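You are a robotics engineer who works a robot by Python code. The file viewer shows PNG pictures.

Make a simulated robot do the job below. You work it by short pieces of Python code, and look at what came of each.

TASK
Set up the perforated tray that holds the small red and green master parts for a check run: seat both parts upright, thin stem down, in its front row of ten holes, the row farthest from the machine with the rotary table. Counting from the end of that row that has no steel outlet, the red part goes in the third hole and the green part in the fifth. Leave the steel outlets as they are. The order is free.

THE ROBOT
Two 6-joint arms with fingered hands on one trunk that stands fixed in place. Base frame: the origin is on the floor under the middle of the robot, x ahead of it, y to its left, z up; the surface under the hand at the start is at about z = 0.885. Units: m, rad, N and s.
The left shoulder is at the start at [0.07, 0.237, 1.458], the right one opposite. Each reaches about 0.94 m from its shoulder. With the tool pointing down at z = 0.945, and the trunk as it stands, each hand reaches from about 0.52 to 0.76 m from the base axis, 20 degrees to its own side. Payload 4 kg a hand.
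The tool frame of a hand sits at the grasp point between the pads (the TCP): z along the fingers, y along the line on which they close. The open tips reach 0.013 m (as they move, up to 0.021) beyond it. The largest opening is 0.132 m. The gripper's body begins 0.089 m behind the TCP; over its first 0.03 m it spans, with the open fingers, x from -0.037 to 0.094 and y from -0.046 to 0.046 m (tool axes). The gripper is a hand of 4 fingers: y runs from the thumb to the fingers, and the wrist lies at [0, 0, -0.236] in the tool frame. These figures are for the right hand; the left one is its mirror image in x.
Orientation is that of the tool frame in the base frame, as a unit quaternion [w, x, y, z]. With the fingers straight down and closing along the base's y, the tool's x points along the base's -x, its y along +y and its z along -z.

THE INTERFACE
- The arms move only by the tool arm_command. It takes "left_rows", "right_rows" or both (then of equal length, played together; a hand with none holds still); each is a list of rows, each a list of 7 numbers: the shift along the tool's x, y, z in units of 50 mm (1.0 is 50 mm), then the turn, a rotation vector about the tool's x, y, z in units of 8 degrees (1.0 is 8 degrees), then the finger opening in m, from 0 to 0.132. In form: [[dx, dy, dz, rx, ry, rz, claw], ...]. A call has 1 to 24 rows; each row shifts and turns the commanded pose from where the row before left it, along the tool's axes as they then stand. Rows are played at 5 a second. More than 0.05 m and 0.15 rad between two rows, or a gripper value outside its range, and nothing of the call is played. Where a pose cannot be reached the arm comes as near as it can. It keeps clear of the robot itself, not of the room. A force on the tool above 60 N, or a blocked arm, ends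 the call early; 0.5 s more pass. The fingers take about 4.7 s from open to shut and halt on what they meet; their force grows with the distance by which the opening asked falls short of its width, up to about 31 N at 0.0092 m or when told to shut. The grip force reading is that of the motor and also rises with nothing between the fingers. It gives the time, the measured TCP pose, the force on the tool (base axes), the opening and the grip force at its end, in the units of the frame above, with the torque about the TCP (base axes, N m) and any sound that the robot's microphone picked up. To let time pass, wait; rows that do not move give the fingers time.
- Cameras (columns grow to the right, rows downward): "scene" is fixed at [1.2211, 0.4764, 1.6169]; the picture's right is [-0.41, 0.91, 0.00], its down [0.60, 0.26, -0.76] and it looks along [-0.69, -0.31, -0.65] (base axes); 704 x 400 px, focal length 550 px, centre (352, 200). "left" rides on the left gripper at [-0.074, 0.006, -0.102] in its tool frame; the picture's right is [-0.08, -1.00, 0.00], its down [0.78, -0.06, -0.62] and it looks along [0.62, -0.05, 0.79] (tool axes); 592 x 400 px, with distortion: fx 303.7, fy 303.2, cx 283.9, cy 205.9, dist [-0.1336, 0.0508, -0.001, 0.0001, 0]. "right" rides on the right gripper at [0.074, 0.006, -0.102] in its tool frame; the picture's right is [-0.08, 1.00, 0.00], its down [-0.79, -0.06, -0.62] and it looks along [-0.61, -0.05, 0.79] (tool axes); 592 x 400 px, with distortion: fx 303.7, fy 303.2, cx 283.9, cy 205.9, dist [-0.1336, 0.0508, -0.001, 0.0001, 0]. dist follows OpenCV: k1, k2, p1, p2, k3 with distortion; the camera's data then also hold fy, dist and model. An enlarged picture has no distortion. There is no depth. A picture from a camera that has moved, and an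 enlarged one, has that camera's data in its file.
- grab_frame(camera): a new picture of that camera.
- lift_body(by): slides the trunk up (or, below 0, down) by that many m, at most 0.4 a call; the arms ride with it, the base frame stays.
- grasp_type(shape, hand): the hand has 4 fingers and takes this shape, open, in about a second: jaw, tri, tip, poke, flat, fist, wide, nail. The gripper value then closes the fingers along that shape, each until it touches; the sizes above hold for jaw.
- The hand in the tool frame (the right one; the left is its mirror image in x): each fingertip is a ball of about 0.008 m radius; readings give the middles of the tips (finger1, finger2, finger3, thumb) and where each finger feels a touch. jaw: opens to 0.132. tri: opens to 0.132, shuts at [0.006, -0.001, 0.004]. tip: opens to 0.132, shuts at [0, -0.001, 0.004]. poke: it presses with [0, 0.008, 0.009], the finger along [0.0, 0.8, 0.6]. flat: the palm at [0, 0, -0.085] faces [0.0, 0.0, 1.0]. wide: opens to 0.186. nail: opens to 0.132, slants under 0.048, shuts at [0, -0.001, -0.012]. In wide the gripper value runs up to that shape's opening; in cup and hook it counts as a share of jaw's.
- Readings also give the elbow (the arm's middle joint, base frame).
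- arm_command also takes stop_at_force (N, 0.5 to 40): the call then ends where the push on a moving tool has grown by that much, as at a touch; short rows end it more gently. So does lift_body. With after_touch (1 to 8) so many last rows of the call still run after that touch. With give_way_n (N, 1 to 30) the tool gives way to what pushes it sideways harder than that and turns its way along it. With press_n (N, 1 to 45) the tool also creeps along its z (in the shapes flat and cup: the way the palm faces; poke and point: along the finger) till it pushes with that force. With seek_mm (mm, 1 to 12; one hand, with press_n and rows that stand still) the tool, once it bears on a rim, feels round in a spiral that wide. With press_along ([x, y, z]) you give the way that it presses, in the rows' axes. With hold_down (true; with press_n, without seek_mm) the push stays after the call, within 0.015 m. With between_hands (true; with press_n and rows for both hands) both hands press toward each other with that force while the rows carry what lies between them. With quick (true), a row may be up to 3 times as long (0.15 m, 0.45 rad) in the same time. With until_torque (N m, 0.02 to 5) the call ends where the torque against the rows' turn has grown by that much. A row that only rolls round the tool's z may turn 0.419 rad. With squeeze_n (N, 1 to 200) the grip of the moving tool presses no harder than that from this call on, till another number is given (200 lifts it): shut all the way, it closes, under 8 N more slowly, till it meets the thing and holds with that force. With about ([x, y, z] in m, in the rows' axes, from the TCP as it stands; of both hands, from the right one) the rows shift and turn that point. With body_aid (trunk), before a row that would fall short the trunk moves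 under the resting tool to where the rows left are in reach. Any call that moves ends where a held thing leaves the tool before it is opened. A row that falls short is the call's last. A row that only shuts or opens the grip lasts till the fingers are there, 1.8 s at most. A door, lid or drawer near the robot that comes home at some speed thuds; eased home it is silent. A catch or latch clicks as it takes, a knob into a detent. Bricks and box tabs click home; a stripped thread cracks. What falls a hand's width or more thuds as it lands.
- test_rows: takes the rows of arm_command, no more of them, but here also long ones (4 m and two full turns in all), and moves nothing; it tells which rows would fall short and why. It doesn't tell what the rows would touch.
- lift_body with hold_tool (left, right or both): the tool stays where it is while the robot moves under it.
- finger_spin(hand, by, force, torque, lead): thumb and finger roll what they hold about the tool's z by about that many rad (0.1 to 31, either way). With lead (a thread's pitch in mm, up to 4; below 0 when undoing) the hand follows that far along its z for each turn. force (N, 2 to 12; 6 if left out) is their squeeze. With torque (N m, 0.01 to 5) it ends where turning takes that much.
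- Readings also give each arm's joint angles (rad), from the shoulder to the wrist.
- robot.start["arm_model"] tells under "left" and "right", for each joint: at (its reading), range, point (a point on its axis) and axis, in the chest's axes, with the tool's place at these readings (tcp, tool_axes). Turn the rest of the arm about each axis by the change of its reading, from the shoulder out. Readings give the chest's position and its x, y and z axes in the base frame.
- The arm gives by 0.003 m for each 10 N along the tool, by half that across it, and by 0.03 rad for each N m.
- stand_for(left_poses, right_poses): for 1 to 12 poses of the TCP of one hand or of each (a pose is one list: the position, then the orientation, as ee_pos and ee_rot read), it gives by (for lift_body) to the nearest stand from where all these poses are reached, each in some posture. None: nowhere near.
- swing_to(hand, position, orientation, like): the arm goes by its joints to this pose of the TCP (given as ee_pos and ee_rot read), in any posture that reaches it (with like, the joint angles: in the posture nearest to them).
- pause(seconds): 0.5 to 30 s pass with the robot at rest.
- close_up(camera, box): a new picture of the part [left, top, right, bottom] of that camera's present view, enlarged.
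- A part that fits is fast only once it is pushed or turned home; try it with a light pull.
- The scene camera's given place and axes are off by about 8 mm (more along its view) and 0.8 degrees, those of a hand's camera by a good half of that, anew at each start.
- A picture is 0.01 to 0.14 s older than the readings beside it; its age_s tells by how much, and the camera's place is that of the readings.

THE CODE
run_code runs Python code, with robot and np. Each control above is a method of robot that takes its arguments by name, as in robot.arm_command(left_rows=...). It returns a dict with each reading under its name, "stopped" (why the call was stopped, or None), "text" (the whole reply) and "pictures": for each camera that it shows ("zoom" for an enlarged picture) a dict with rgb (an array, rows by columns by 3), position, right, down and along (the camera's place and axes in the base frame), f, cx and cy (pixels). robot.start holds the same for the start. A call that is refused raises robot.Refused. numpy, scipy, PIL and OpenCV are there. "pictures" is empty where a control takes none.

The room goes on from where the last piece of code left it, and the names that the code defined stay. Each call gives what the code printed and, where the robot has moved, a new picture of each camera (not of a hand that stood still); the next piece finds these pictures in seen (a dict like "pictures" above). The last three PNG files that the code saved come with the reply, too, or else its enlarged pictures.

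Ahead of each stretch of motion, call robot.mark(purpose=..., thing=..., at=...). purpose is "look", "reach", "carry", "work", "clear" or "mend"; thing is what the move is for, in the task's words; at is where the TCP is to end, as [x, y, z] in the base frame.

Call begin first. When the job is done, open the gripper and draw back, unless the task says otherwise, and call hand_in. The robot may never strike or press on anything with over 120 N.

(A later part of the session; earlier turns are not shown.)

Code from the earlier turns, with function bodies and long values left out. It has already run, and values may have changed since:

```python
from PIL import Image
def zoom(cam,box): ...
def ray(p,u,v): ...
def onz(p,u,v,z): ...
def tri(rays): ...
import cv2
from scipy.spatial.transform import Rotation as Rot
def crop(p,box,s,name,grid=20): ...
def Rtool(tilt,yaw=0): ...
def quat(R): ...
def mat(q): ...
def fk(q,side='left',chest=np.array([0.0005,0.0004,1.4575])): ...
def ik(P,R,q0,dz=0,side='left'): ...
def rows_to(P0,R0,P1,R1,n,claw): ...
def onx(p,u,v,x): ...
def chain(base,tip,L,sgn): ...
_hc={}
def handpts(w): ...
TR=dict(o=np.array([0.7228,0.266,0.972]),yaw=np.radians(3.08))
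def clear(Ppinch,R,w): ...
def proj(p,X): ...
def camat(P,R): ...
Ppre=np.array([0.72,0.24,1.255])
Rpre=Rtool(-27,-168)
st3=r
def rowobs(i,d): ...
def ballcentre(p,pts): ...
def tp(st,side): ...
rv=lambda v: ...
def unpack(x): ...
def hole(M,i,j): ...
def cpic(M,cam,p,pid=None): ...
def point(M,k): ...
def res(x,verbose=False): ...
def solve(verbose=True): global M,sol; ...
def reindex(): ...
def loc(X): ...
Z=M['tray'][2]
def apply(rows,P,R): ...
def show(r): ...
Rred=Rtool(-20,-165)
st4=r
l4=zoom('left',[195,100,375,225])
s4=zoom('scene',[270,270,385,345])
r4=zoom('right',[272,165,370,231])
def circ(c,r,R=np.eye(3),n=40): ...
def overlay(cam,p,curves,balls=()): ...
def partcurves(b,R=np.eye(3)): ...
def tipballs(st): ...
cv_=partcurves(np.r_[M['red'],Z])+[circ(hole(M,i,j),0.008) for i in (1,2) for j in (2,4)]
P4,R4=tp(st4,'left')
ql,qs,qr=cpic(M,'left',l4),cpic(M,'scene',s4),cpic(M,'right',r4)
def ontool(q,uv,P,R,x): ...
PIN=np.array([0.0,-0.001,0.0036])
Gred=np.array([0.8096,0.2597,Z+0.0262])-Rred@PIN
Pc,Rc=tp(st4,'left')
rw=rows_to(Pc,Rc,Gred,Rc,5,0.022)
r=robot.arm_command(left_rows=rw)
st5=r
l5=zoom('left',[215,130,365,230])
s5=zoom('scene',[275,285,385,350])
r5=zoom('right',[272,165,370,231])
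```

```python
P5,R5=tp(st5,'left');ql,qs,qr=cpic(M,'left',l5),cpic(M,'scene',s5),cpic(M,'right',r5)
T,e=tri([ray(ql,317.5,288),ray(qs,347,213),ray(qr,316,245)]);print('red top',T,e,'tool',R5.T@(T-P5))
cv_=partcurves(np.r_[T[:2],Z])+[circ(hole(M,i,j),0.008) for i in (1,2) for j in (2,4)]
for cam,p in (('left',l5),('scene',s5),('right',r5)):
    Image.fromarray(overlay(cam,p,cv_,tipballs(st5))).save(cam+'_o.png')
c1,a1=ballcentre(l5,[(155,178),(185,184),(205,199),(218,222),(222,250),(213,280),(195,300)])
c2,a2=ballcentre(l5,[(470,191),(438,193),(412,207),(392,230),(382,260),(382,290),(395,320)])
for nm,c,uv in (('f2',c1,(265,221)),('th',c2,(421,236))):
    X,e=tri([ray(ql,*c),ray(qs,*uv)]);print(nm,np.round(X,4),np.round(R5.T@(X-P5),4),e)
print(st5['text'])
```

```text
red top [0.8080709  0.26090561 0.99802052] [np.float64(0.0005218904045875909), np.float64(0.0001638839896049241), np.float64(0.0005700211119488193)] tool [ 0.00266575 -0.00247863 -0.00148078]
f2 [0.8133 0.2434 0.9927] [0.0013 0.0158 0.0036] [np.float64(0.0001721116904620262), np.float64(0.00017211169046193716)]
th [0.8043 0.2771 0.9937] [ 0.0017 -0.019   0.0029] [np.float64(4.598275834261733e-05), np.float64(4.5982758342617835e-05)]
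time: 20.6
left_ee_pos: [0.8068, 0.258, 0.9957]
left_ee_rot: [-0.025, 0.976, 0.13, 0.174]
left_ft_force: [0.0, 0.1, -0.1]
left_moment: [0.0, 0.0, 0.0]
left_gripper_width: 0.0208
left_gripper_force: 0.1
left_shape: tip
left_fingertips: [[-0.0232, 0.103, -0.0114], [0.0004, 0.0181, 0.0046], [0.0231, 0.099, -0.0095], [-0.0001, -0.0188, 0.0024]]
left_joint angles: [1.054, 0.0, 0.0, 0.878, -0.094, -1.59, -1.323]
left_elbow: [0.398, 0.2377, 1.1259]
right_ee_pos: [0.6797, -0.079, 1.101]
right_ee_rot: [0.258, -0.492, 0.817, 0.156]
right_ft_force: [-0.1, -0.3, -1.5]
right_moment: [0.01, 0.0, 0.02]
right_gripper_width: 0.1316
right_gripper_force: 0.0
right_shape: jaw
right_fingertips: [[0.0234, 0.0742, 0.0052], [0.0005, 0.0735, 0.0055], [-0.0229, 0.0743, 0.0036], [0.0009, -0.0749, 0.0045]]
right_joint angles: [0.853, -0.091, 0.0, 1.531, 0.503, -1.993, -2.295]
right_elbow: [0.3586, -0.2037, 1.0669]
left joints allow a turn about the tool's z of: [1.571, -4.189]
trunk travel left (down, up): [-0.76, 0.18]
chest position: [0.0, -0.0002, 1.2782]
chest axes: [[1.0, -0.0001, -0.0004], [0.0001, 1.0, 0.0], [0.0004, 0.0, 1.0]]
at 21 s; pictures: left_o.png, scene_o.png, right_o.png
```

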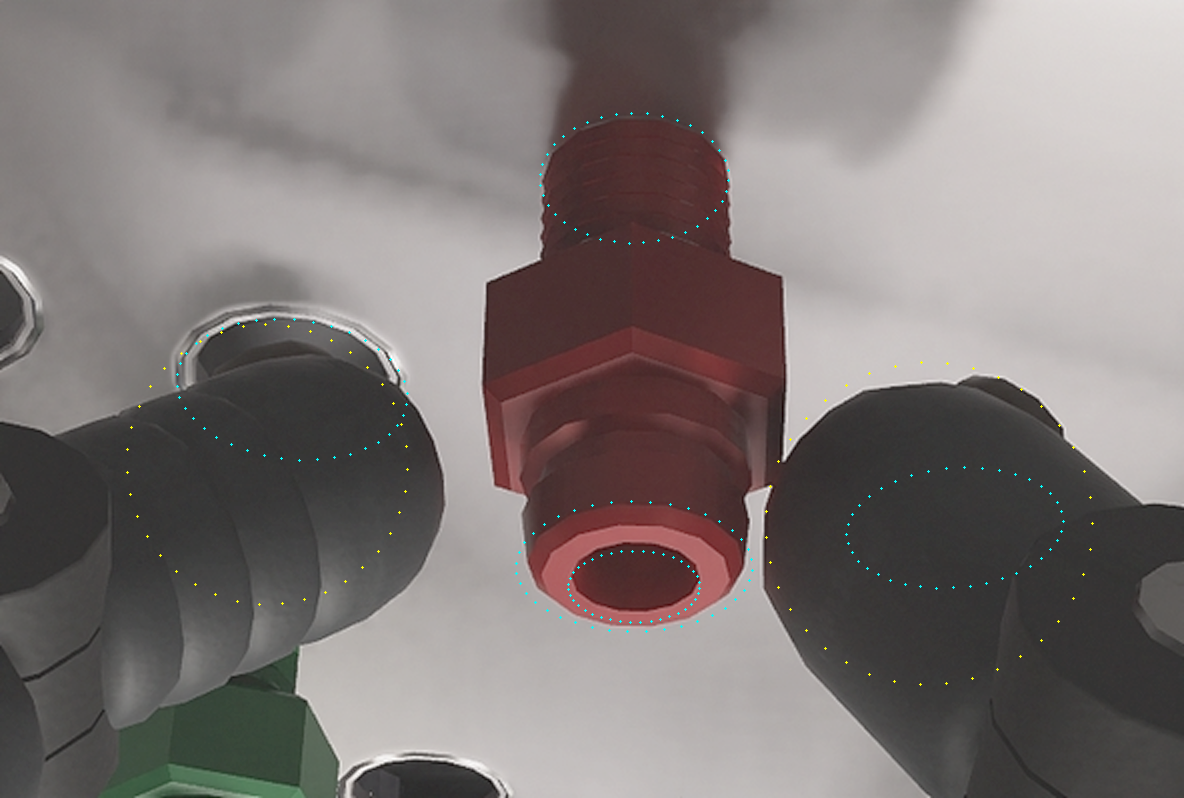

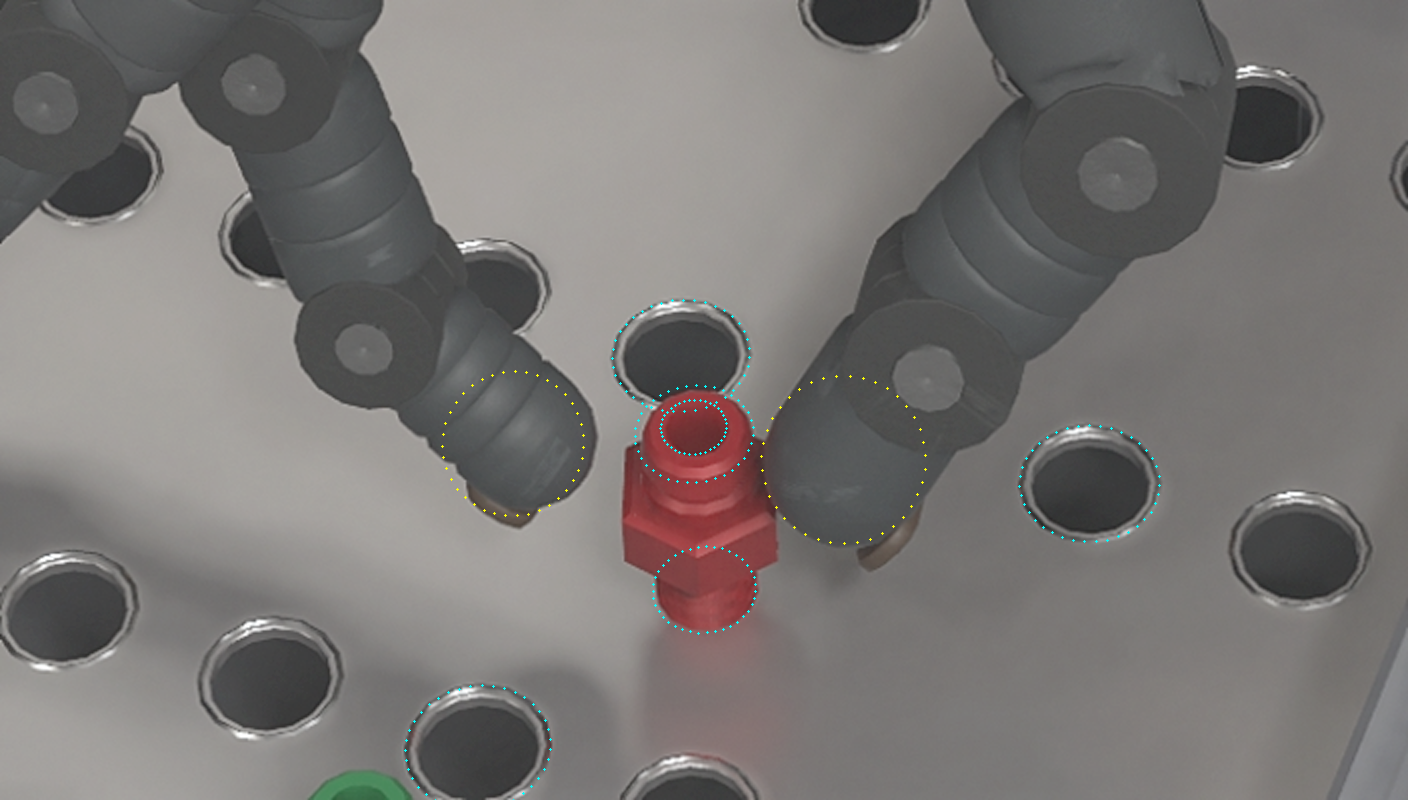

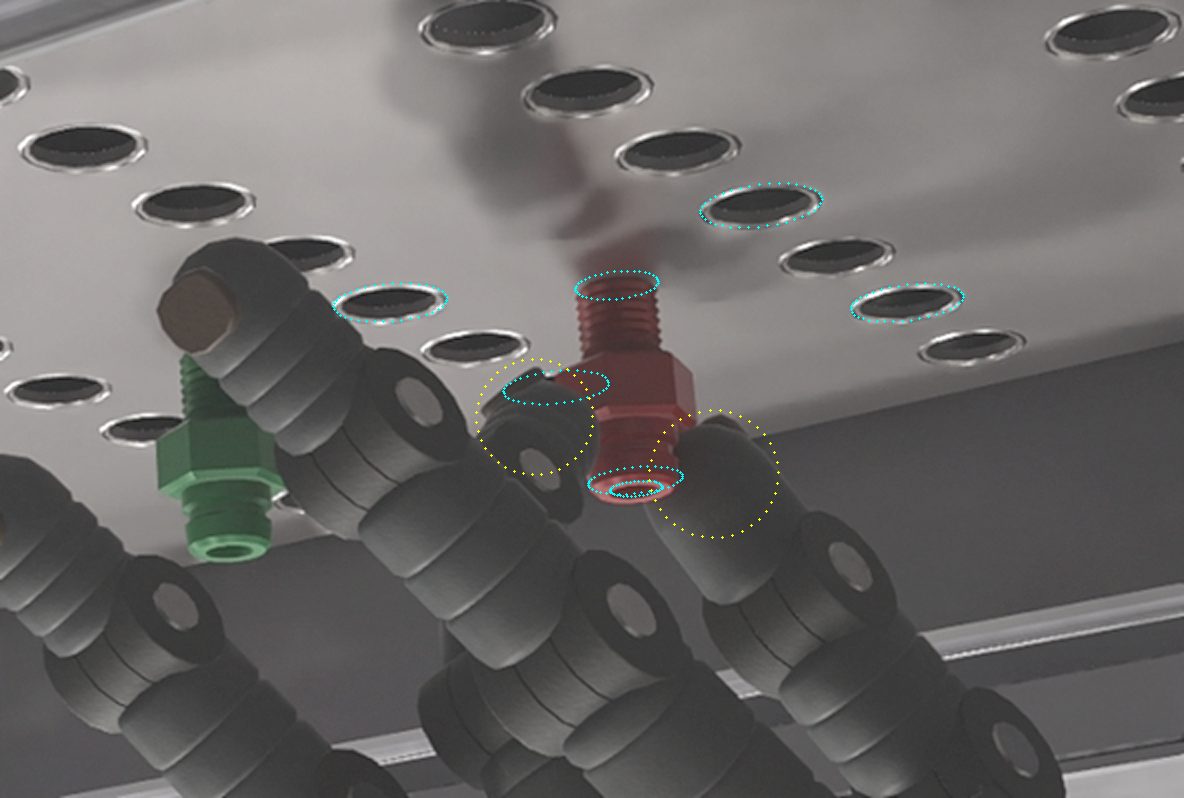

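```python
def drow(d,R,claw): return [float(x) for x in (*(R.T@np.array(d)/0.05),0,0,0,claw)]
rw=[drow([-0.0002,0.0011,0.0014],R5,0.022),drow([0,0,0],R5,0.022)]+[[0,0,0,0,0,0,0.0]]*3
r=robot.arm_command(left_rows=rw,squeeze_n=7);show(r);st6=r
print([l for l in r['text'].split('\n') if 'touch' in l or 'sound' in l])
l6=zoom('left',[215,130,365,230]);s6=zoom('scene',[275,285,385,350]);r6=zoom('right',[272,165,370,231])
```

```text
t 22.7 stopped None tcp [0.8066 0.2603 0.9984] pinch [0.8073 0.2618 0.9945] F [0.5, 1.0, 0.7] w 0.0092 gf 2.9
  tips [0.     0.012  0.0052] [-0.0008 -0.0145  0.0029] q [1.056, 0.002, 0.0, 0.88, -0.093, -1.593, -1.325] rot [-0.025, 0.976, 0.13, 0.174]
['left_touch: [-, [0.0003, 0.0054, 0.0057], -, [-0.0006, -0.0071, 0.005]]']
at 23 s; pictures: scene, left, 104_zoom.png, 105_zoom.png, 106_zoom.png
```

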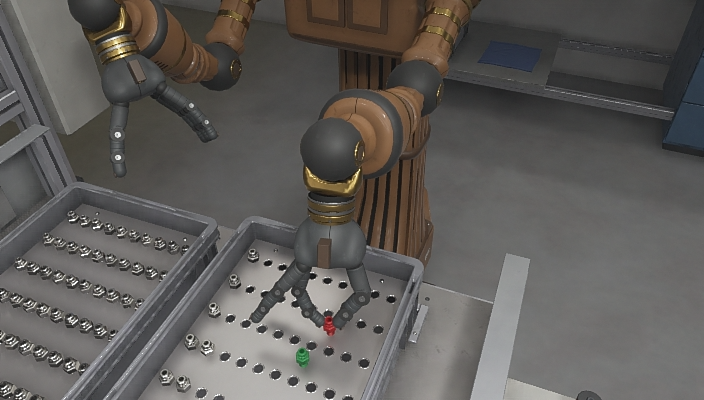

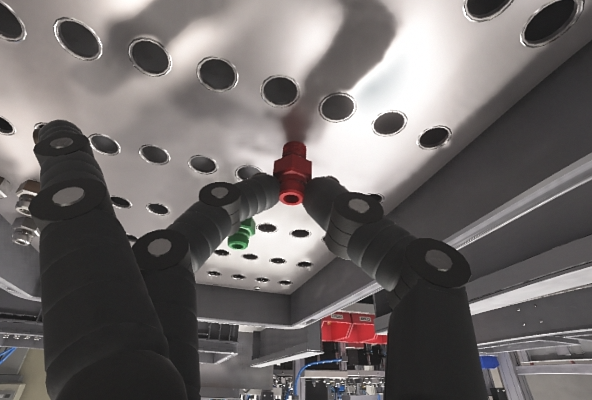

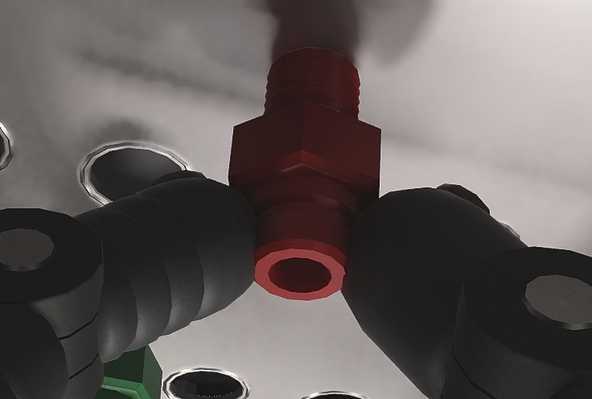

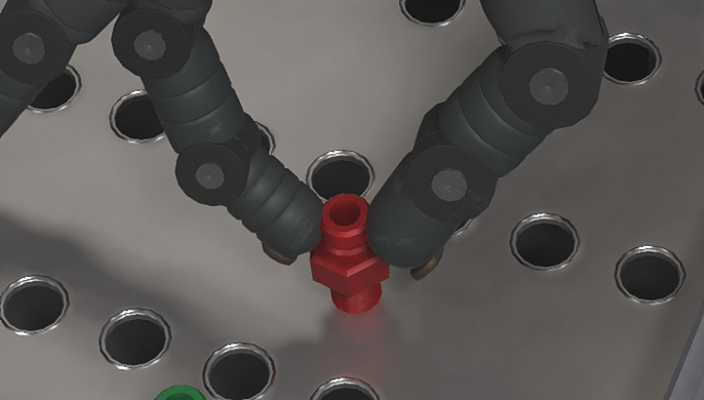

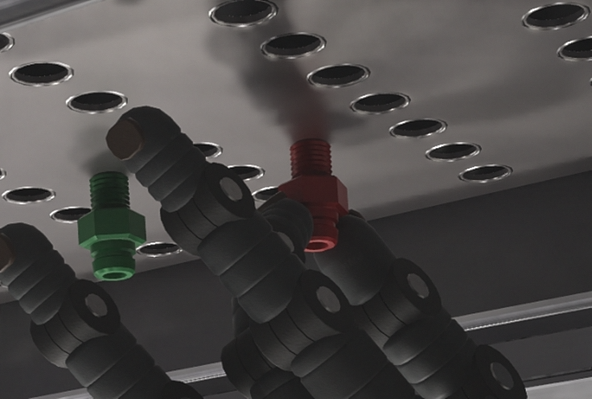

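```python
print(st6['left_fingertips'])
SP=[0.0986,-0.009]
def handpts(w):
    key=(w,tuple(SP))
    if key in _hc: return _hc[key]
    pts=[];names=[]
    def add(x,ch,nm,rs):
        for (a,b),(r0,r1) in zip(zip(ch[:-1],ch[1:]),rs):
            for t in np.linspace(0,1,9):
                p=a+(b-a)*t;pts.append([x,p[0],p[1],r0+(r1-r0)*t]);names.append(nm)
    rf=((0.0105,0.0105),(0.0105,0.0095),(0.0095,0.008));rt=((0.013,0.012),(0.012,0.0105),(0.0105,0.009))
    add(0,chain((0.029,-0.09),(w/2+0.0075,0.005),(0.0495,0.0345,0.023),1),'f2',rf)
    add(0,chain((-0.03,-0.088),(-w/2-0.0095,0.003),(0.048,0.0345,0.021),-1),'th',rt)
    sp=chain((0.029,-0.09),SP,(0.0495,0.0345,0.023),1)
    add(0.023,sp,'f3',rf);add(-0.023,sp,'f1',rf)
    for x in (-0.025,0,0.025):
        for y in (-0.03,0,0.03): pts.append([x,y,-0.104,0.016]);names.append('palm')
    pts.append([-0.078,0.006,-0.105,0.02]);names.append('cam')
    _hc[key]=(np.array(pts),names);return _hc[key]
print(np.round(chain((-0.03,-0.088),(-0.0265,0.003),(0.048,0.0345,0.021),-1),4),np.round(chain((0.029,-0.09),(0.024,0.005),(0.0495,0.0345,0.023),1),4))
yaws=(-172,-169,-166,-163,-160,-157)
for sp in (st6['left_fingertips'][0][1:],[0.102,-0.012]):
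    SP[:]=sp
    for j,t in ((3,-20),(5,-24),(5,-26),(5,-28)):
        print(sp,j,t,' '.join('%4.0f %s'%(c[0]*1000,c[1]) for c in [clear(hole(M,0,j)+[0,0,0.015],Rtool(t,y),0.024) for y in yaws]))
```

```text
[[-0.0233, 0.0906, -0.0027], [0.0, 0.012, 0.0052], [0.023, 0.093, -0.0055], [-0.0008, -0.0145, 0.0029]]
[[-0.03   -0.088 ]
 [-0.0509 -0.0448]
 [-0.0417 -0.0115]
 [-0.0265  0.003 ]] [[ 0.029  -0.09  ]
 [ 0.0491 -0.0448]
 [ 0.0401 -0.0114]
 [ 0.024   0.005 ]]
[0.0906, -0.0027] 3 -20    5 ff1    9 ff1   12 fth   10 fth    8 fth    6 fth
[0.0906, -0.0027] 5 -24    3 ff1    6 ff1    9 ff1    7 fth    6 fth    4 fth
[0.0906, -0.0027] 5 -26    1 ff1    4 ff1    7 ff1    6 fth    5 fth    3 fth
[0.0906, -0.0027] 5 -28   -1 ff1    2 ff1    5 ff1    5 fth    3 fth    2 fth
[0.102, -0.012] 3 -20    7 ff1   11 ff1   12 fth   10 fth    8 fth    6 fth
[0.102, -0.012] 5 -24    4 ff1    7 ff1    9 fth    7 fth    6 fth    4 fth
[0.102, -0.012] 5 -26    2 ff1    6 ff1    8 fth    6 fth    5 fth    3 fth
[0.102, -0.012] 5 -28    1 ff1    4 ff1    7 fth    5 fth    3 fth    2 fth
at 23 s; pictures: none, as the robot has not moved
```

```python
def path_rows(offs,R,claw,Rs=None):
    rows=[];prev=np.zeros(3);Rp=R
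    for i,o in enumerate(offs):
        Rn=Rp if Rs is None else Rs[i]
        c=claw[i] if hasattr(claw,'__len__') else claw
        rows.append([float(x) for x in (*(Rp.T@(np.array(o)-prev)/0.05),*(np.degrees(Rot.from_matrix(Rp.T@Rn).as_rotvec())/8),c)])
        prev=np.array(o);Rp=Rn
    return rows
P6,R6=tp(st6,'left');SP[:]=[0.0906,-0.0027]
D=hole(M,0,3)-np.array([0.8078,0.2615,Z])
fr=[0,0,0.06,0.2,0.38,0.58,0.76,0.9,0.98,1.0];hz=[0.004,0.011,0.017,0.02,0.02,0.02,0.019,0.016,0.011,0.007]
offs=[D*f+[0,0,h] for f,h in zip(fr,hz)]
print([(round(c[0]*1000),c[1]) for c in (clear(P6+R6@PIN+o,R6,0.012) for o in offs)])
rw=path_rows(offs,R6,0.0)
print(robot.test_rows(left_rows=rw+[drow([0,0,-0.018],R6,0)])['text'])
robot.mark(purpose='carry',thing='red master part',at=[float(v) for v in P6+D+[0,0,-0.011]])
r=robot.arm_command(left_rows=rw);show(r);st7=r
print([l for l in r['text'].split('\n') if 'touch' in l or 'sound' in l or 'fingertips' in l])
l7=zoom('left',[205,105,375,220]);s7=zoom('scene',[305,238,415,303]);r7=zoom('right',[325,155,423,221])
```

```text
[(41, 'sth'), (43, 'sth'), (45, 'sth'), (45, 'sth'), (43, 'sth'), (41, 'sth'), (39, 'sth'), (32, 'fth'), (23, 'fth'), (20, 'fth')]
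every row is in reach
left fingertips at the last pose, as now bent (base frame): [[0.723, 0.172, 0.982], [0.725, 0.255, 0.982], [0.764, 0.182, 0.999], [0.718, 0.28, 0.984]]
t 25.1 stopped None tcp [0.7215 0.2662 1.0043] pinch [0.7222 0.2677 1.0004] F [0.0, -1.2, -0.8] w 0.0093 gf 2.9
  tips [0.     0.012  0.0052] [-0.0008 -0.0145  0.0029] q [0.798, 0.017, 0.0, 1.407, -0.08, -1.861, -1.353] rot [-0.024, 0.976, 0.13, 0.174]
['left_fingertips: [[-0.0233, 0.0906, -0.0027], [0.0, 0.012, 0.0052], [0.0229, 0.09, -0.003], [-0.0008, -0.0145, 0.0029]]', 'left_touch: [-, [0.0, 0.0059, 0.0059], -, [0.0002, -0.0074, 0.0047]]', 'right_fingertips: [[0.0234, 0.0742, 0.0052], [0.0005, 0.0735, 0.0055], [-0.0229, 0.0743, 0.0036], [0.0009, -0.0749, 0.0045]]']
at 25 s; pictures: scene, left, 110_zoom.png, 111_zoom.png, 112_zoom.png
```

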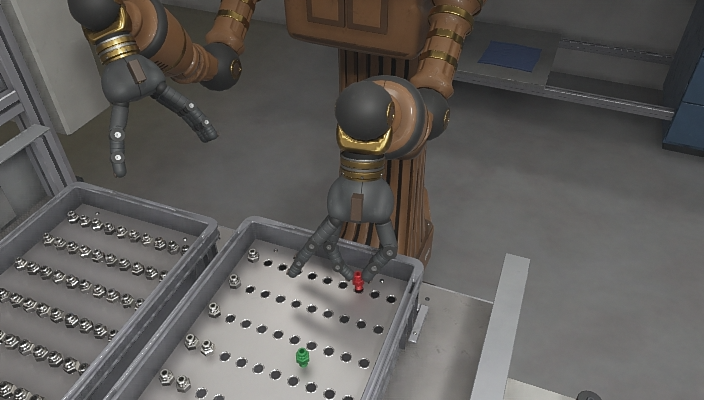

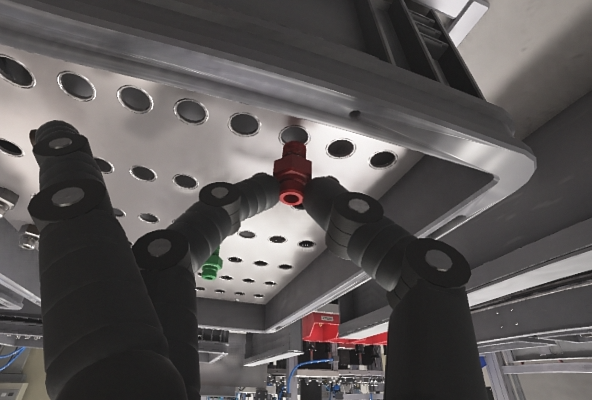

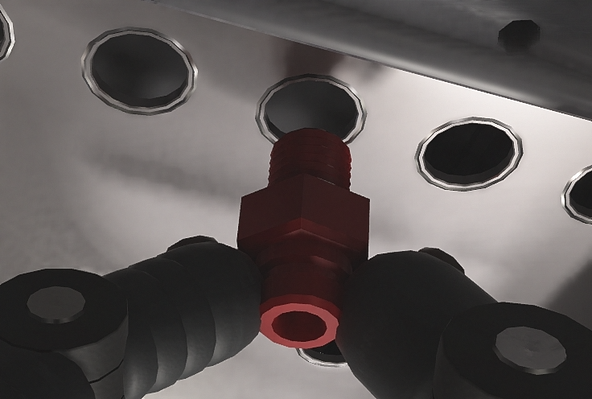

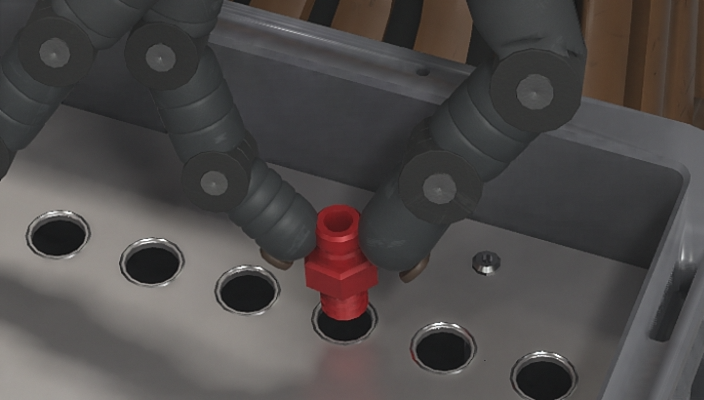

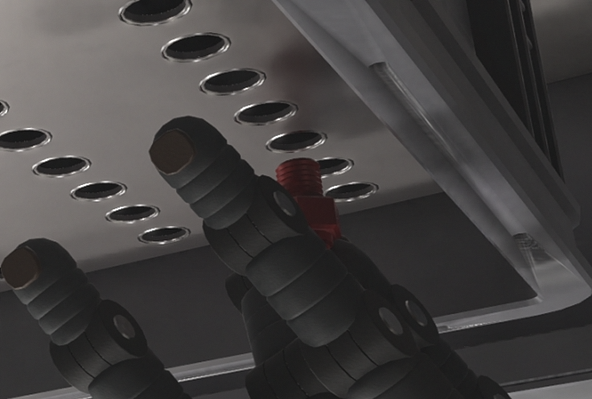

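```python
P7,R7=tp(st7,'left');ql,qs,qr=cpic(M,'left',l7),cpic(M,'scene',s7),cpic(M,'right',r7)
H,e=tri([ray(ql,311,113),ray(qs,344.5,320),ray(qr,296,142)]);print('hole',H,np.round(e,4),hole(M,0,3))
B,e=tri([ray(ql,310.5,155),ray(qs,345,303),ray(qr,298,165)]);print('bottom',B,np.round(e,4),B-H)
T,e=tri([ray(ql,299,326),ray(qs,338,221)]);print('top',T,np.round(e,4),T-B)
```

```text
hole [0.72188979 0.26818528 0.96806268] [0.0004 0.0003 0.0005] [0.72195721 0.26803141 0.96819425]
bottom [0.72250112 0.26847745 0.97497248] [0.0001 0.0002 0.0002] [0.00061133 0.00029217 0.00690981]
top [0.72308007 0.26711522 1.00433887] [0. 0.] [ 0.00057895 -0.00136223  0.02936639]
at 25 s; pictures: none, as the robot has not moved
```

```python
offs=[[-0.0006,-0.0001,-0.003]]+[[-0.0007,-0.0001,-z] for z in (0.006,0.009,0.012,0.0145,0.0165,0.018)]
r=robot.arm_command(left_rows=path_rows(offs,R7,0.0),stop_at_force=4);show(r);st8=r
print([l for l in r['text'].split('\n') if 'touch' in l or 'sound' in l or 'left_fingertips' in l])
l8=zoom('left',[205,105,375,220]);s8=zoom('scene',[305,245,415,310]);r8=zoom('right',[325,155,423,221])
```

```text
t 26.6 stopped stopped in row 5 (left hand): the force on the tool changed by as much as was asked; the commanded pose now lies on the row's line, as far along as the tool got tcp [0.7197 0.2653 0.998 ] pinch [0.7209 0.2673 0.9939] F [0.2, 0.1, 1.5] w 0.0082 gf 5.1
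  tips [-0.0001  0.0109  0.0052] [ 0.0004 -0.0142  0.0036] q [0.784, 0.014, 0.0, 1.41, -0.084, -1.85, -1.351] rot [-0.025, 0.976, 0.13, 0.174]
['left_fingertips: [[-0.0233, 0.0906, -0.0027], [-0.0001, 0.0109, 0.0052], [0.0242, 0.0849, -0.0006], [0.0004, -0.0142, 0.0036]]', 'left_touch: [-, [-0.0003, 0.0057, 0.006], -, [-0.0009, -0.0073, 0.0066]]']
at 27 s; pictures: scene, left, 115_zoom.png, 116_zoom.png, 117_zoom.png
```

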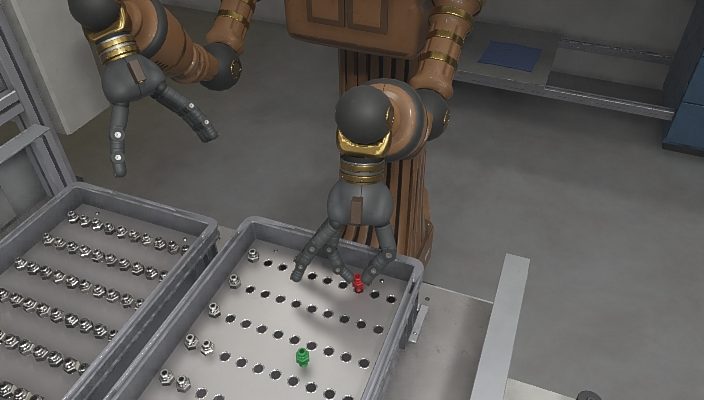

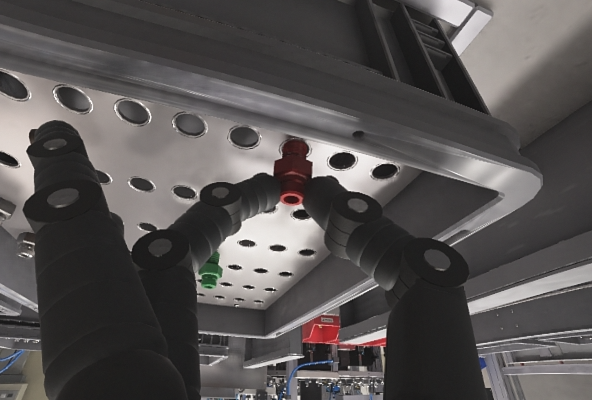

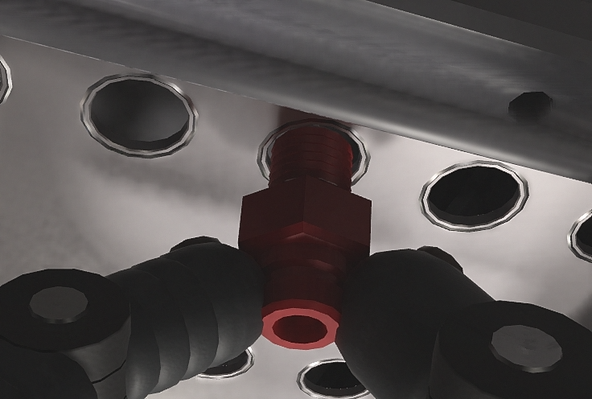

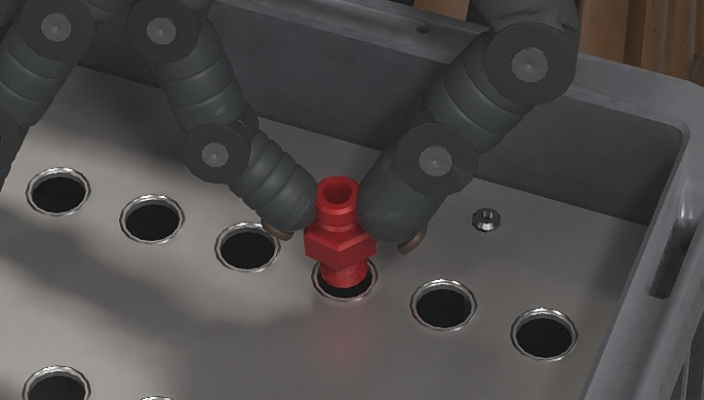

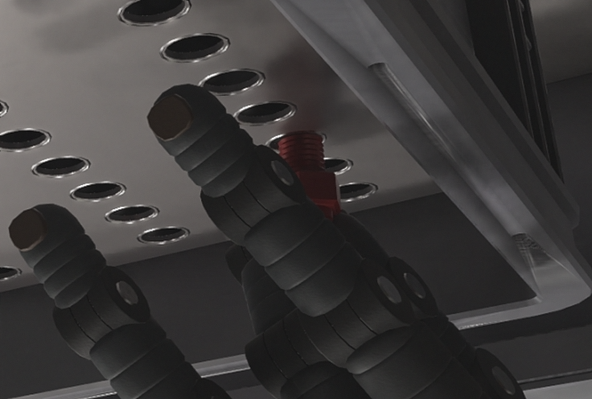

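```python
P8,R8=tp(st8,'left');ql,qs,qr=cpic(M,'left',l8),cpic(M,'scene',s8),cpic(M,'right',r8)
H,e=tri([ray(ql,314,156),ray(qs,344.5,277),ray(qr,296,142)]);print('hole',H,np.round(e,4),hole(M,0,3))
B,e=tri([ray(ql,312.5,152),ray(qs,344,271),ray(qr,301,137.5)]);print('bottom',B,np.round(e,4),B-H)
T,e=tri([ray(ql,300,329),ray(qs,337.5,191)]);print('top',T,np.round(e,4),T-B)
crop(s8,[295,225,395,315],7,'a.png',10);crop(r8,[255,110,345,180],8,'b.png',10);crop(l8,[245,100,385,210],5,'c.png',10)
```

```text
hole [0.7215988  0.26816951 0.96788281] [0.0006 0.0005 0.0007] [0.72195721 0.26803141 0.96819425]
bottom [0.72014313 0.26736213 0.96786241] [0.     0.0003 0.0003] [-0.00145567 -0.00080738 -0.0000204 ]
top [0.72131904 0.26615786 0.99742152] [0. 0.] [ 0.00117592 -0.00120427  0.02955912]
at 27 s; pictures: a.png, b.png, c.png
```

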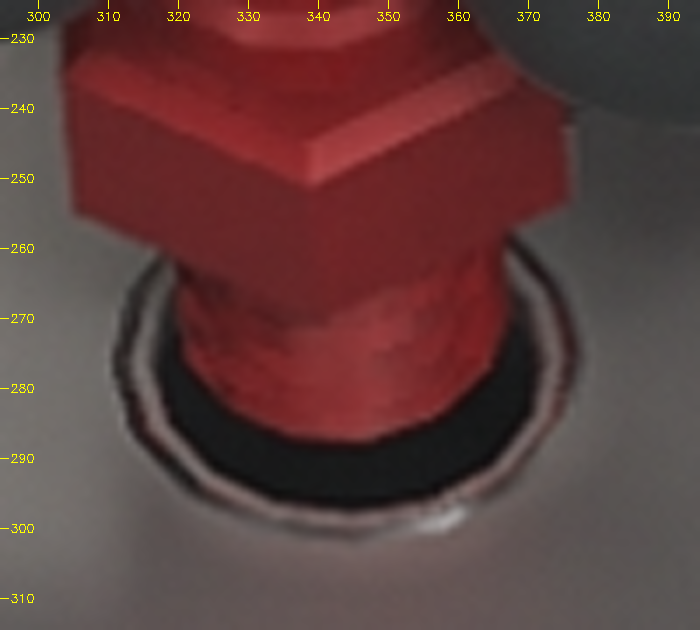

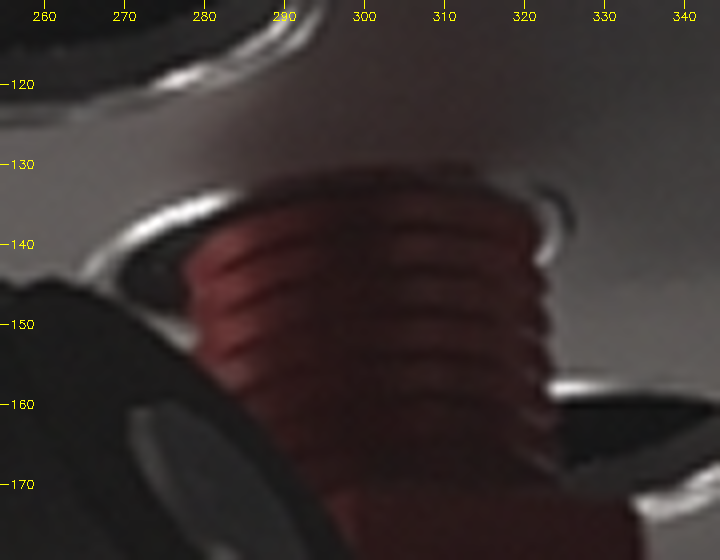

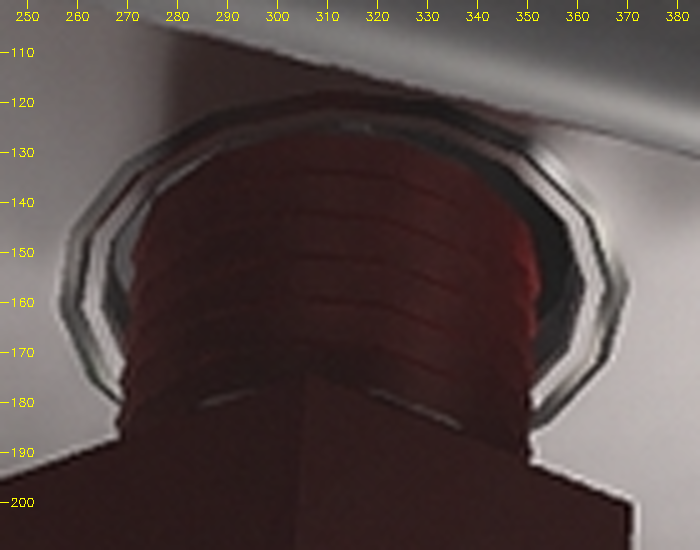

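```python
offs=[[0.0012,0.0004,0.0004],[0.0012,0.0004,0.0]]+[[0.0012,0.0004,-z] for z in (0.0015,0.0035,0.006,0.0085,0.0105,0.0115)]
r=robot.arm_command(left_rows=path_rows(offs,R8,0.0),stop_at_force=4);show(r);st9=r
print([l for l in r['text'].split('\n') if 'touch' in l or 'sound' in l or 'left_fingertips' in l])
l9=zoom('left',[205,105,375,220]);s9=zoom('scene',[305,245,415,310]);r9=zoom('right',[325,155,423,221])
```

```text
t 28.3 stopped stopped in row 6 (left hand): the force on the tool changed by as much as was asked; the commanded pose now lies on the row's line, as far along as the tool got tcp [0.7222 0.2669 0.9957] pinch [0.7236 0.2677 0.992 ] F [0.0, -0.1, 2.4] w 0.0088 gf 6.6
  tips [0.0003 0.0121 0.0051] [ 0.     -0.0128  0.0029] q [0.789, 0.017, 0.0, 1.396, -0.08, -1.841, -1.351] rot [-0.025, 0.976, 0.13, 0.174]
['left_fingertips: [[-0.0234, 0.0846, 0.0009], [0.0003, 0.0121, 0.0051], [0.023, 0.0774, 0.0037], [0.0, -0.0128, 0.0029]]', 'left_touch: [-, [-0.0017, 0.0062, 0.0052], -, [-0.0018, -0.0068, 0.0048]]']
at 28 s; pictures: scene, 120_zoom.png, 121_zoom.png, 122_zoom.png
```

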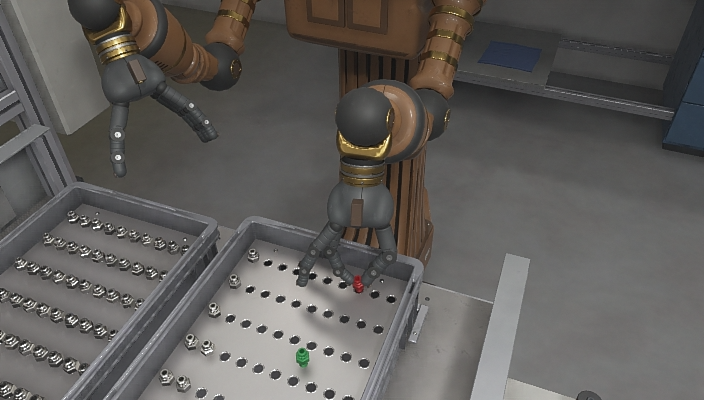

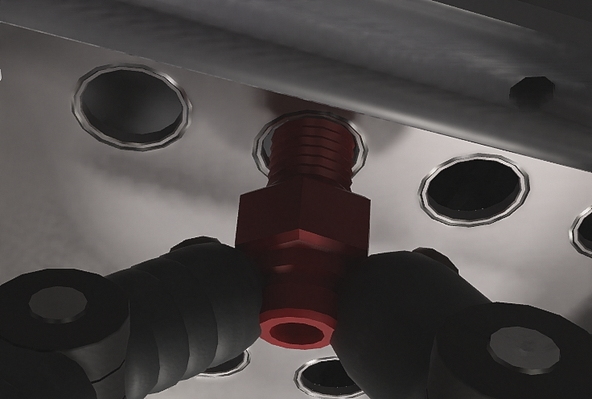

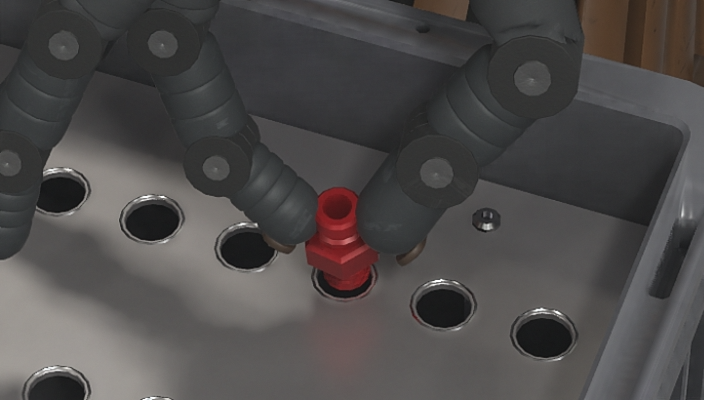

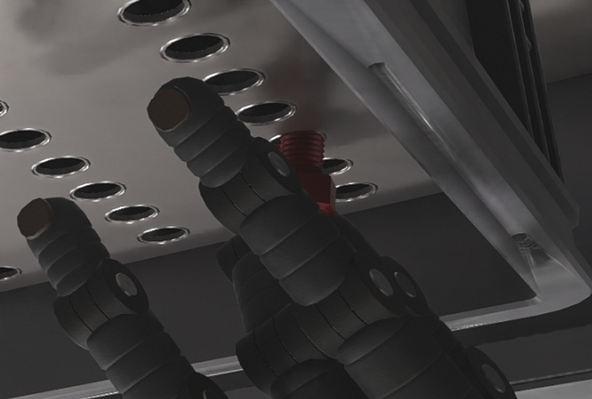

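```python
P9,R9=tp(st9,'left');ql,qs,qr=cpic(M,'left',l9),cpic(M,'scene',s9),cpic(M,'right',r9)
H,e=tri([ray(ql,310,149),ray(qs,344.5,277),ray(qr,296,142)]);print('hole',H,np.round(e,4),hole(M,0,3))
B,e=tri([ray(ql,313,145),ray(qs,346,273),ray(qr,301.5,137.5)]);print('bottom',B,np.round(e,4),B-H)
T,e=tri([ray(ql,297,333),ray(qs,337.5,206)]);print('top',T,np.round(e,4),T-B)
def Rax(a):
    a=a/np.linalg.norm(a);v=np.cross([0,0,1],a);return rv(v/max(np.linalg.norm(v),1e-9)*np.arccos(a[2]))
def partcurves(b,R=np.eye(3)):
    b=np.array(b);return [circ(b+R[:,2]*h,r_,R) for h,r_ in ((0.0005,0.0055),(0.0299,0.0034),(0.0287,0.006))]
for cam,p,bx in (('left',l9,(200,80,420,380)),('scene',s9,(280,170,410,320)),('right',r9,(240,110,360,230))):
    im=overlay(cam,p,partcurves(B,Rax(T-B))+[circ(hole(M,0,3),0.008)],tipballs(st9))[bx[1]*2:bx[3]*2,bx[0]*2:bx[2]*2]
    Image.fromarray(cv2.resize(im,None,fx=800/im.shape[0],fy=800/im.shape[0],interpolation=cv2.INTER_CUBIC)).save(cam+'_o.png')
```

```text
hole [0.72205094 0.26800454 0.96840101] [0.0005 0.0005 0.0006] [0.72195721 0.26803141 0.96819425]
bottom [0.72067719 0.26785715 0.96811357] [0.0008 0.0004 0.0008] [-0.00137374 -0.00014739 -0.00028745]
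top [0.72547905 0.26750687 0.99710421] [0.0004 0.0004] [ 0.00480186 -0.00035028  0.02899065]
at 28 s; pictures: left_o.png, scene_o.png, right_o.png
```

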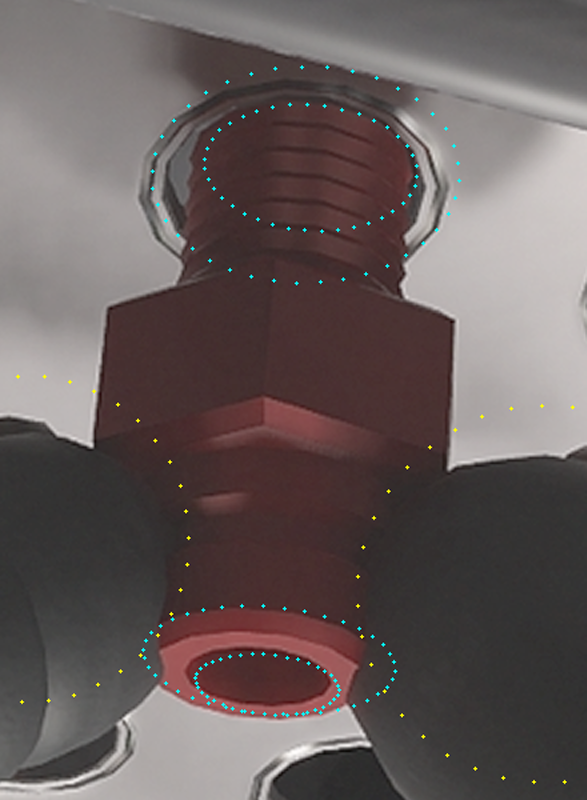

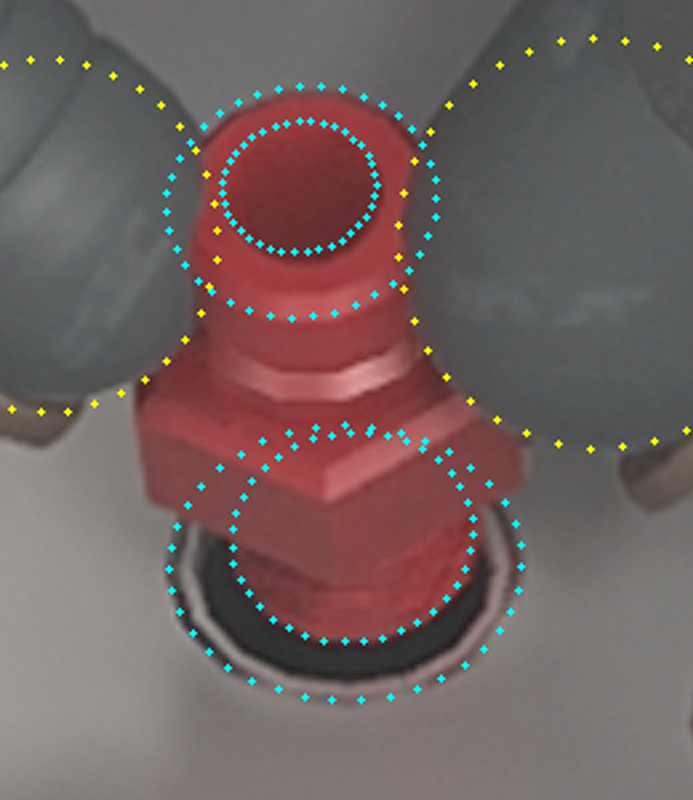

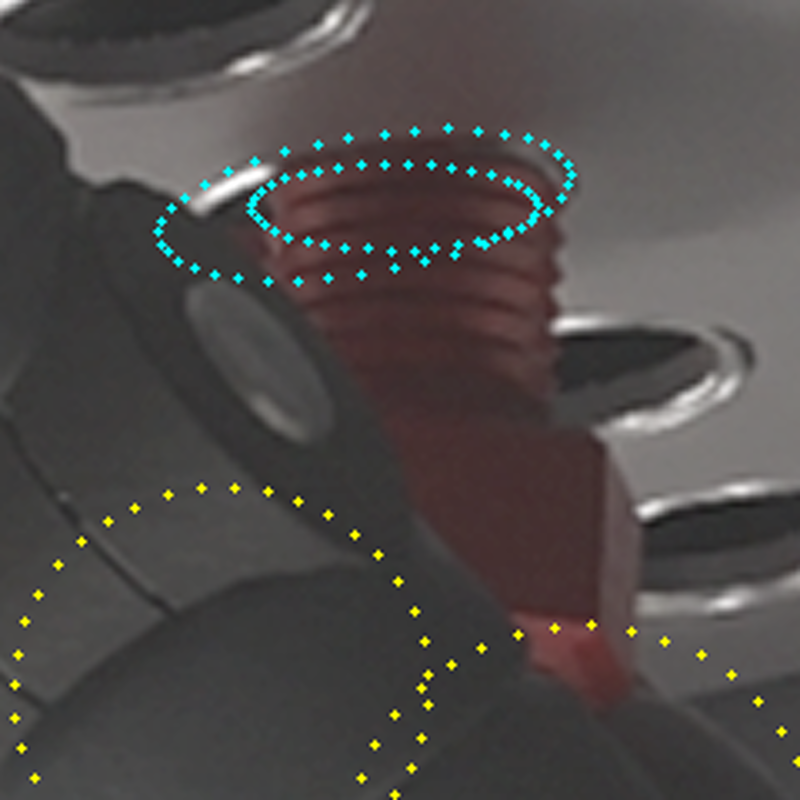

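```python
robot.mark(purpose='mend',thing='red master part',at=[0.7225,0.2668,0.986])
offs=[[0,0,0.0022],[0.0003,0,0.0024],[0.0014,0.0001,0.0022]]
r=robot.arm_command(left_rows=path_rows(offs,R9,0.0));show(r);st10=r
def extra(r): print([l for l in r['text'].split('\n') if 'touch' in l or 'sound' in l or 'left_fingertips' in l])
extra(r)
l10=zoom('left',[240,115,350,215]);s10=zoom('scene',[305,245,415,310]);r10=zoom('right',[325,155,423,221])
crop(s10,[285,175,405,315],6,'a.png',10);crop(r10,[255,110,345,180],8,'b.png',10);crop(l10,[150,0,450,400],2,'c.png',20)
```

```text
t 29.2 stopped None tcp [0.7218 0.2676 0.9982] pinch [0.7232 0.2684 0.9945] F [0.2, 1.0, 0.1] w 0.0085 gf 7.1
  tips [0.0003 0.0121 0.0051] [ 0.     -0.0128  0.0029] q [0.791, 0.017, 0.0, 1.396, -0.08, -1.845, -1.351] rot [-0.025, 0.976, 0.13, 0.174]
['left_fingertips: [[-0.023, 0.0864, 0.0016], [0.0003, 0.0121, 0.0051], [0.0224, 0.0778, 0.0032], [0.0, -0.0128, 0.0029]]', 'left_touch: [-, [-0.0002, 0.006, 0.0062], -, [-0.001, -0.0069, 0.0052]]']
at 29 s; pictures: scene, a.png, b.png, c.png
```

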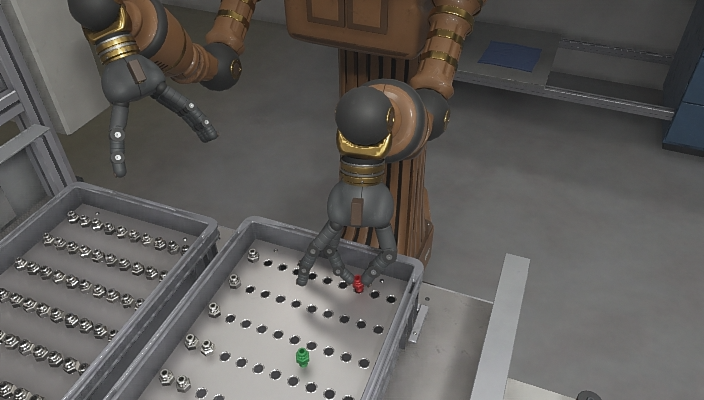

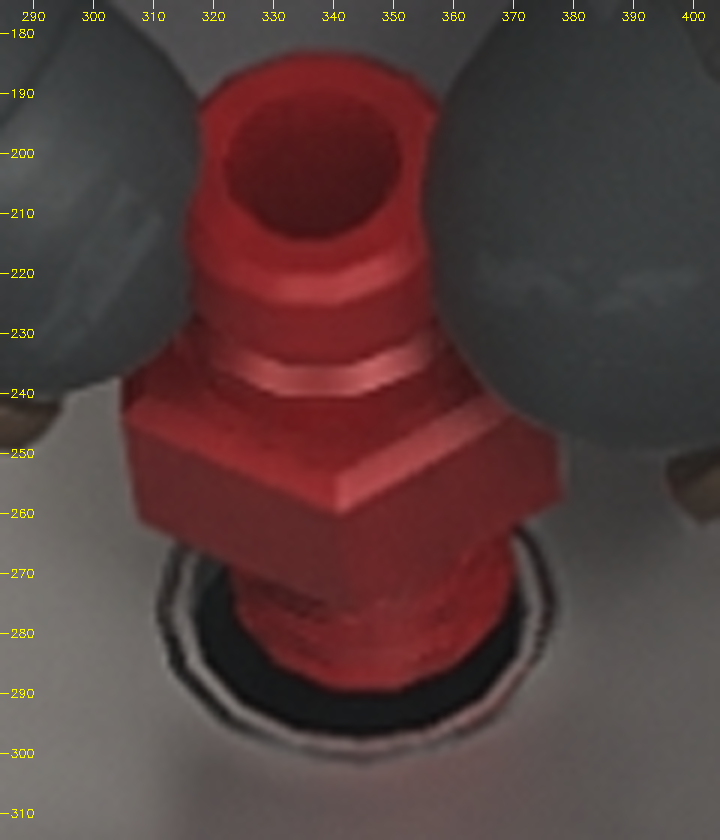

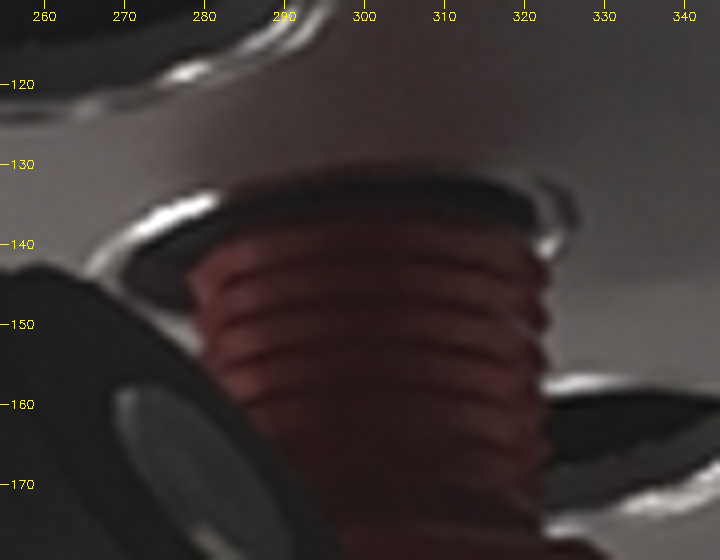

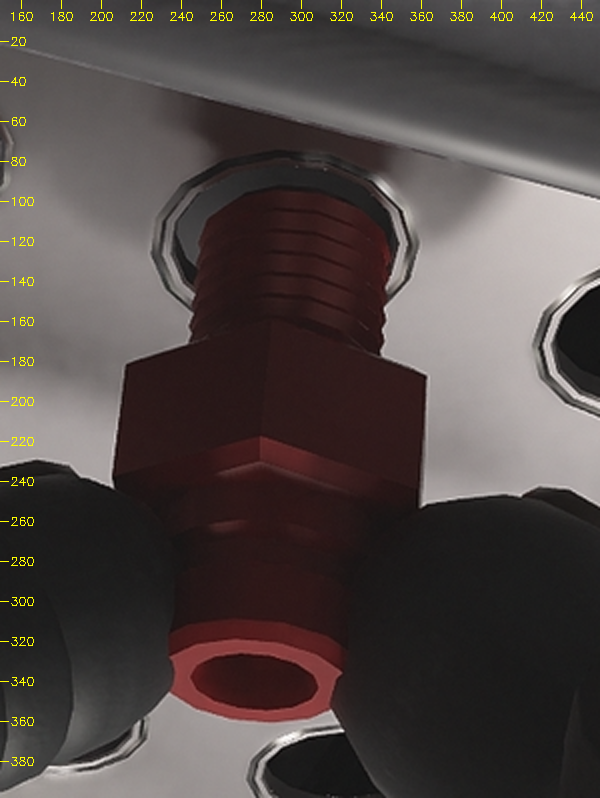

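```python
def rel(pics,hs,pts,j):
    # point relative to the hole, each camera's bias removed at the hole
    Hm=hole(M,0,j);rays=[]
    for (cam,p),h,u in zip(pics,hs,pts):
        if u is None: continue
        q=cpic(M,cam,p);b=proj(q,Hm)-h;rays.append(ray(q,*(np.array(u)+b)))
    X,e=tri(rays);return np.round((X-Hm)*1000,2),np.round(np.array(e)*1000,2)
pics=[('left',l10),('scene',s10),('right',r10)];hs=[(292,122),(344,277),(296,142)]
print(rel(pics,hs,[(296,123),(346,273),(300.5,142)],3),rel(pics,hs,[(276.5,340),(336.5,202),None],3))
```

```text
(array([-0.97,  0.14,  0.55]), array([0.31, 0.04, 0.32])) (array([ 2.79, -0.62, 30.2 ]), array([0.02, 0.02]))
at 29 s; pictures: none, as the robot has not moved
```

```python
r=robot.arm_command(left_rows=path_rows([[0.0012,-0.0001,0.0]],R9,0.0));show(r);st11=r;extra(r)
l11=zoom('left',[240,115,350,215]);s11=zoom('scene',[305,245,415,310]);r11=zoom('right',[325,155,423,221])
crop(s11,[285,175,405,315],6,'a.png',10);crop(r11,[255,110,345,180],8,'b.png',10);crop(l11,[150,0,450,400],2,'c.png',20)
```

```text
t 29.7 stopped None tcp [0.7247 0.2678 0.9991] pinch [0.7261 0.2686 0.9954] F [-0.4, -0.2, -1.1] w 0.0085 gf 7.0
  tips [0.0003 0.0121 0.0051] [ 0.     -0.0128  0.0029] q [0.796, 0.019, 0.0, 1.386, -0.079, -1.84, -1.351] rot [-0.025, 0.976, 0.13, 0.174]
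['left_fingertips: [[-0.023, 0.0864, 0.0016], [0.0003, 0.0121, 0.0051], [0.0224, 0.0778, 0.0032], [0.0, -0.0128, 0.0029]]', 'left_touch: [-, [0.0002, 0.0054, 0.0058], -, [-0.0005, -0.007, 0.0046]]']
at 30 s; pictures: scene, a.png, b.png, c.png
```

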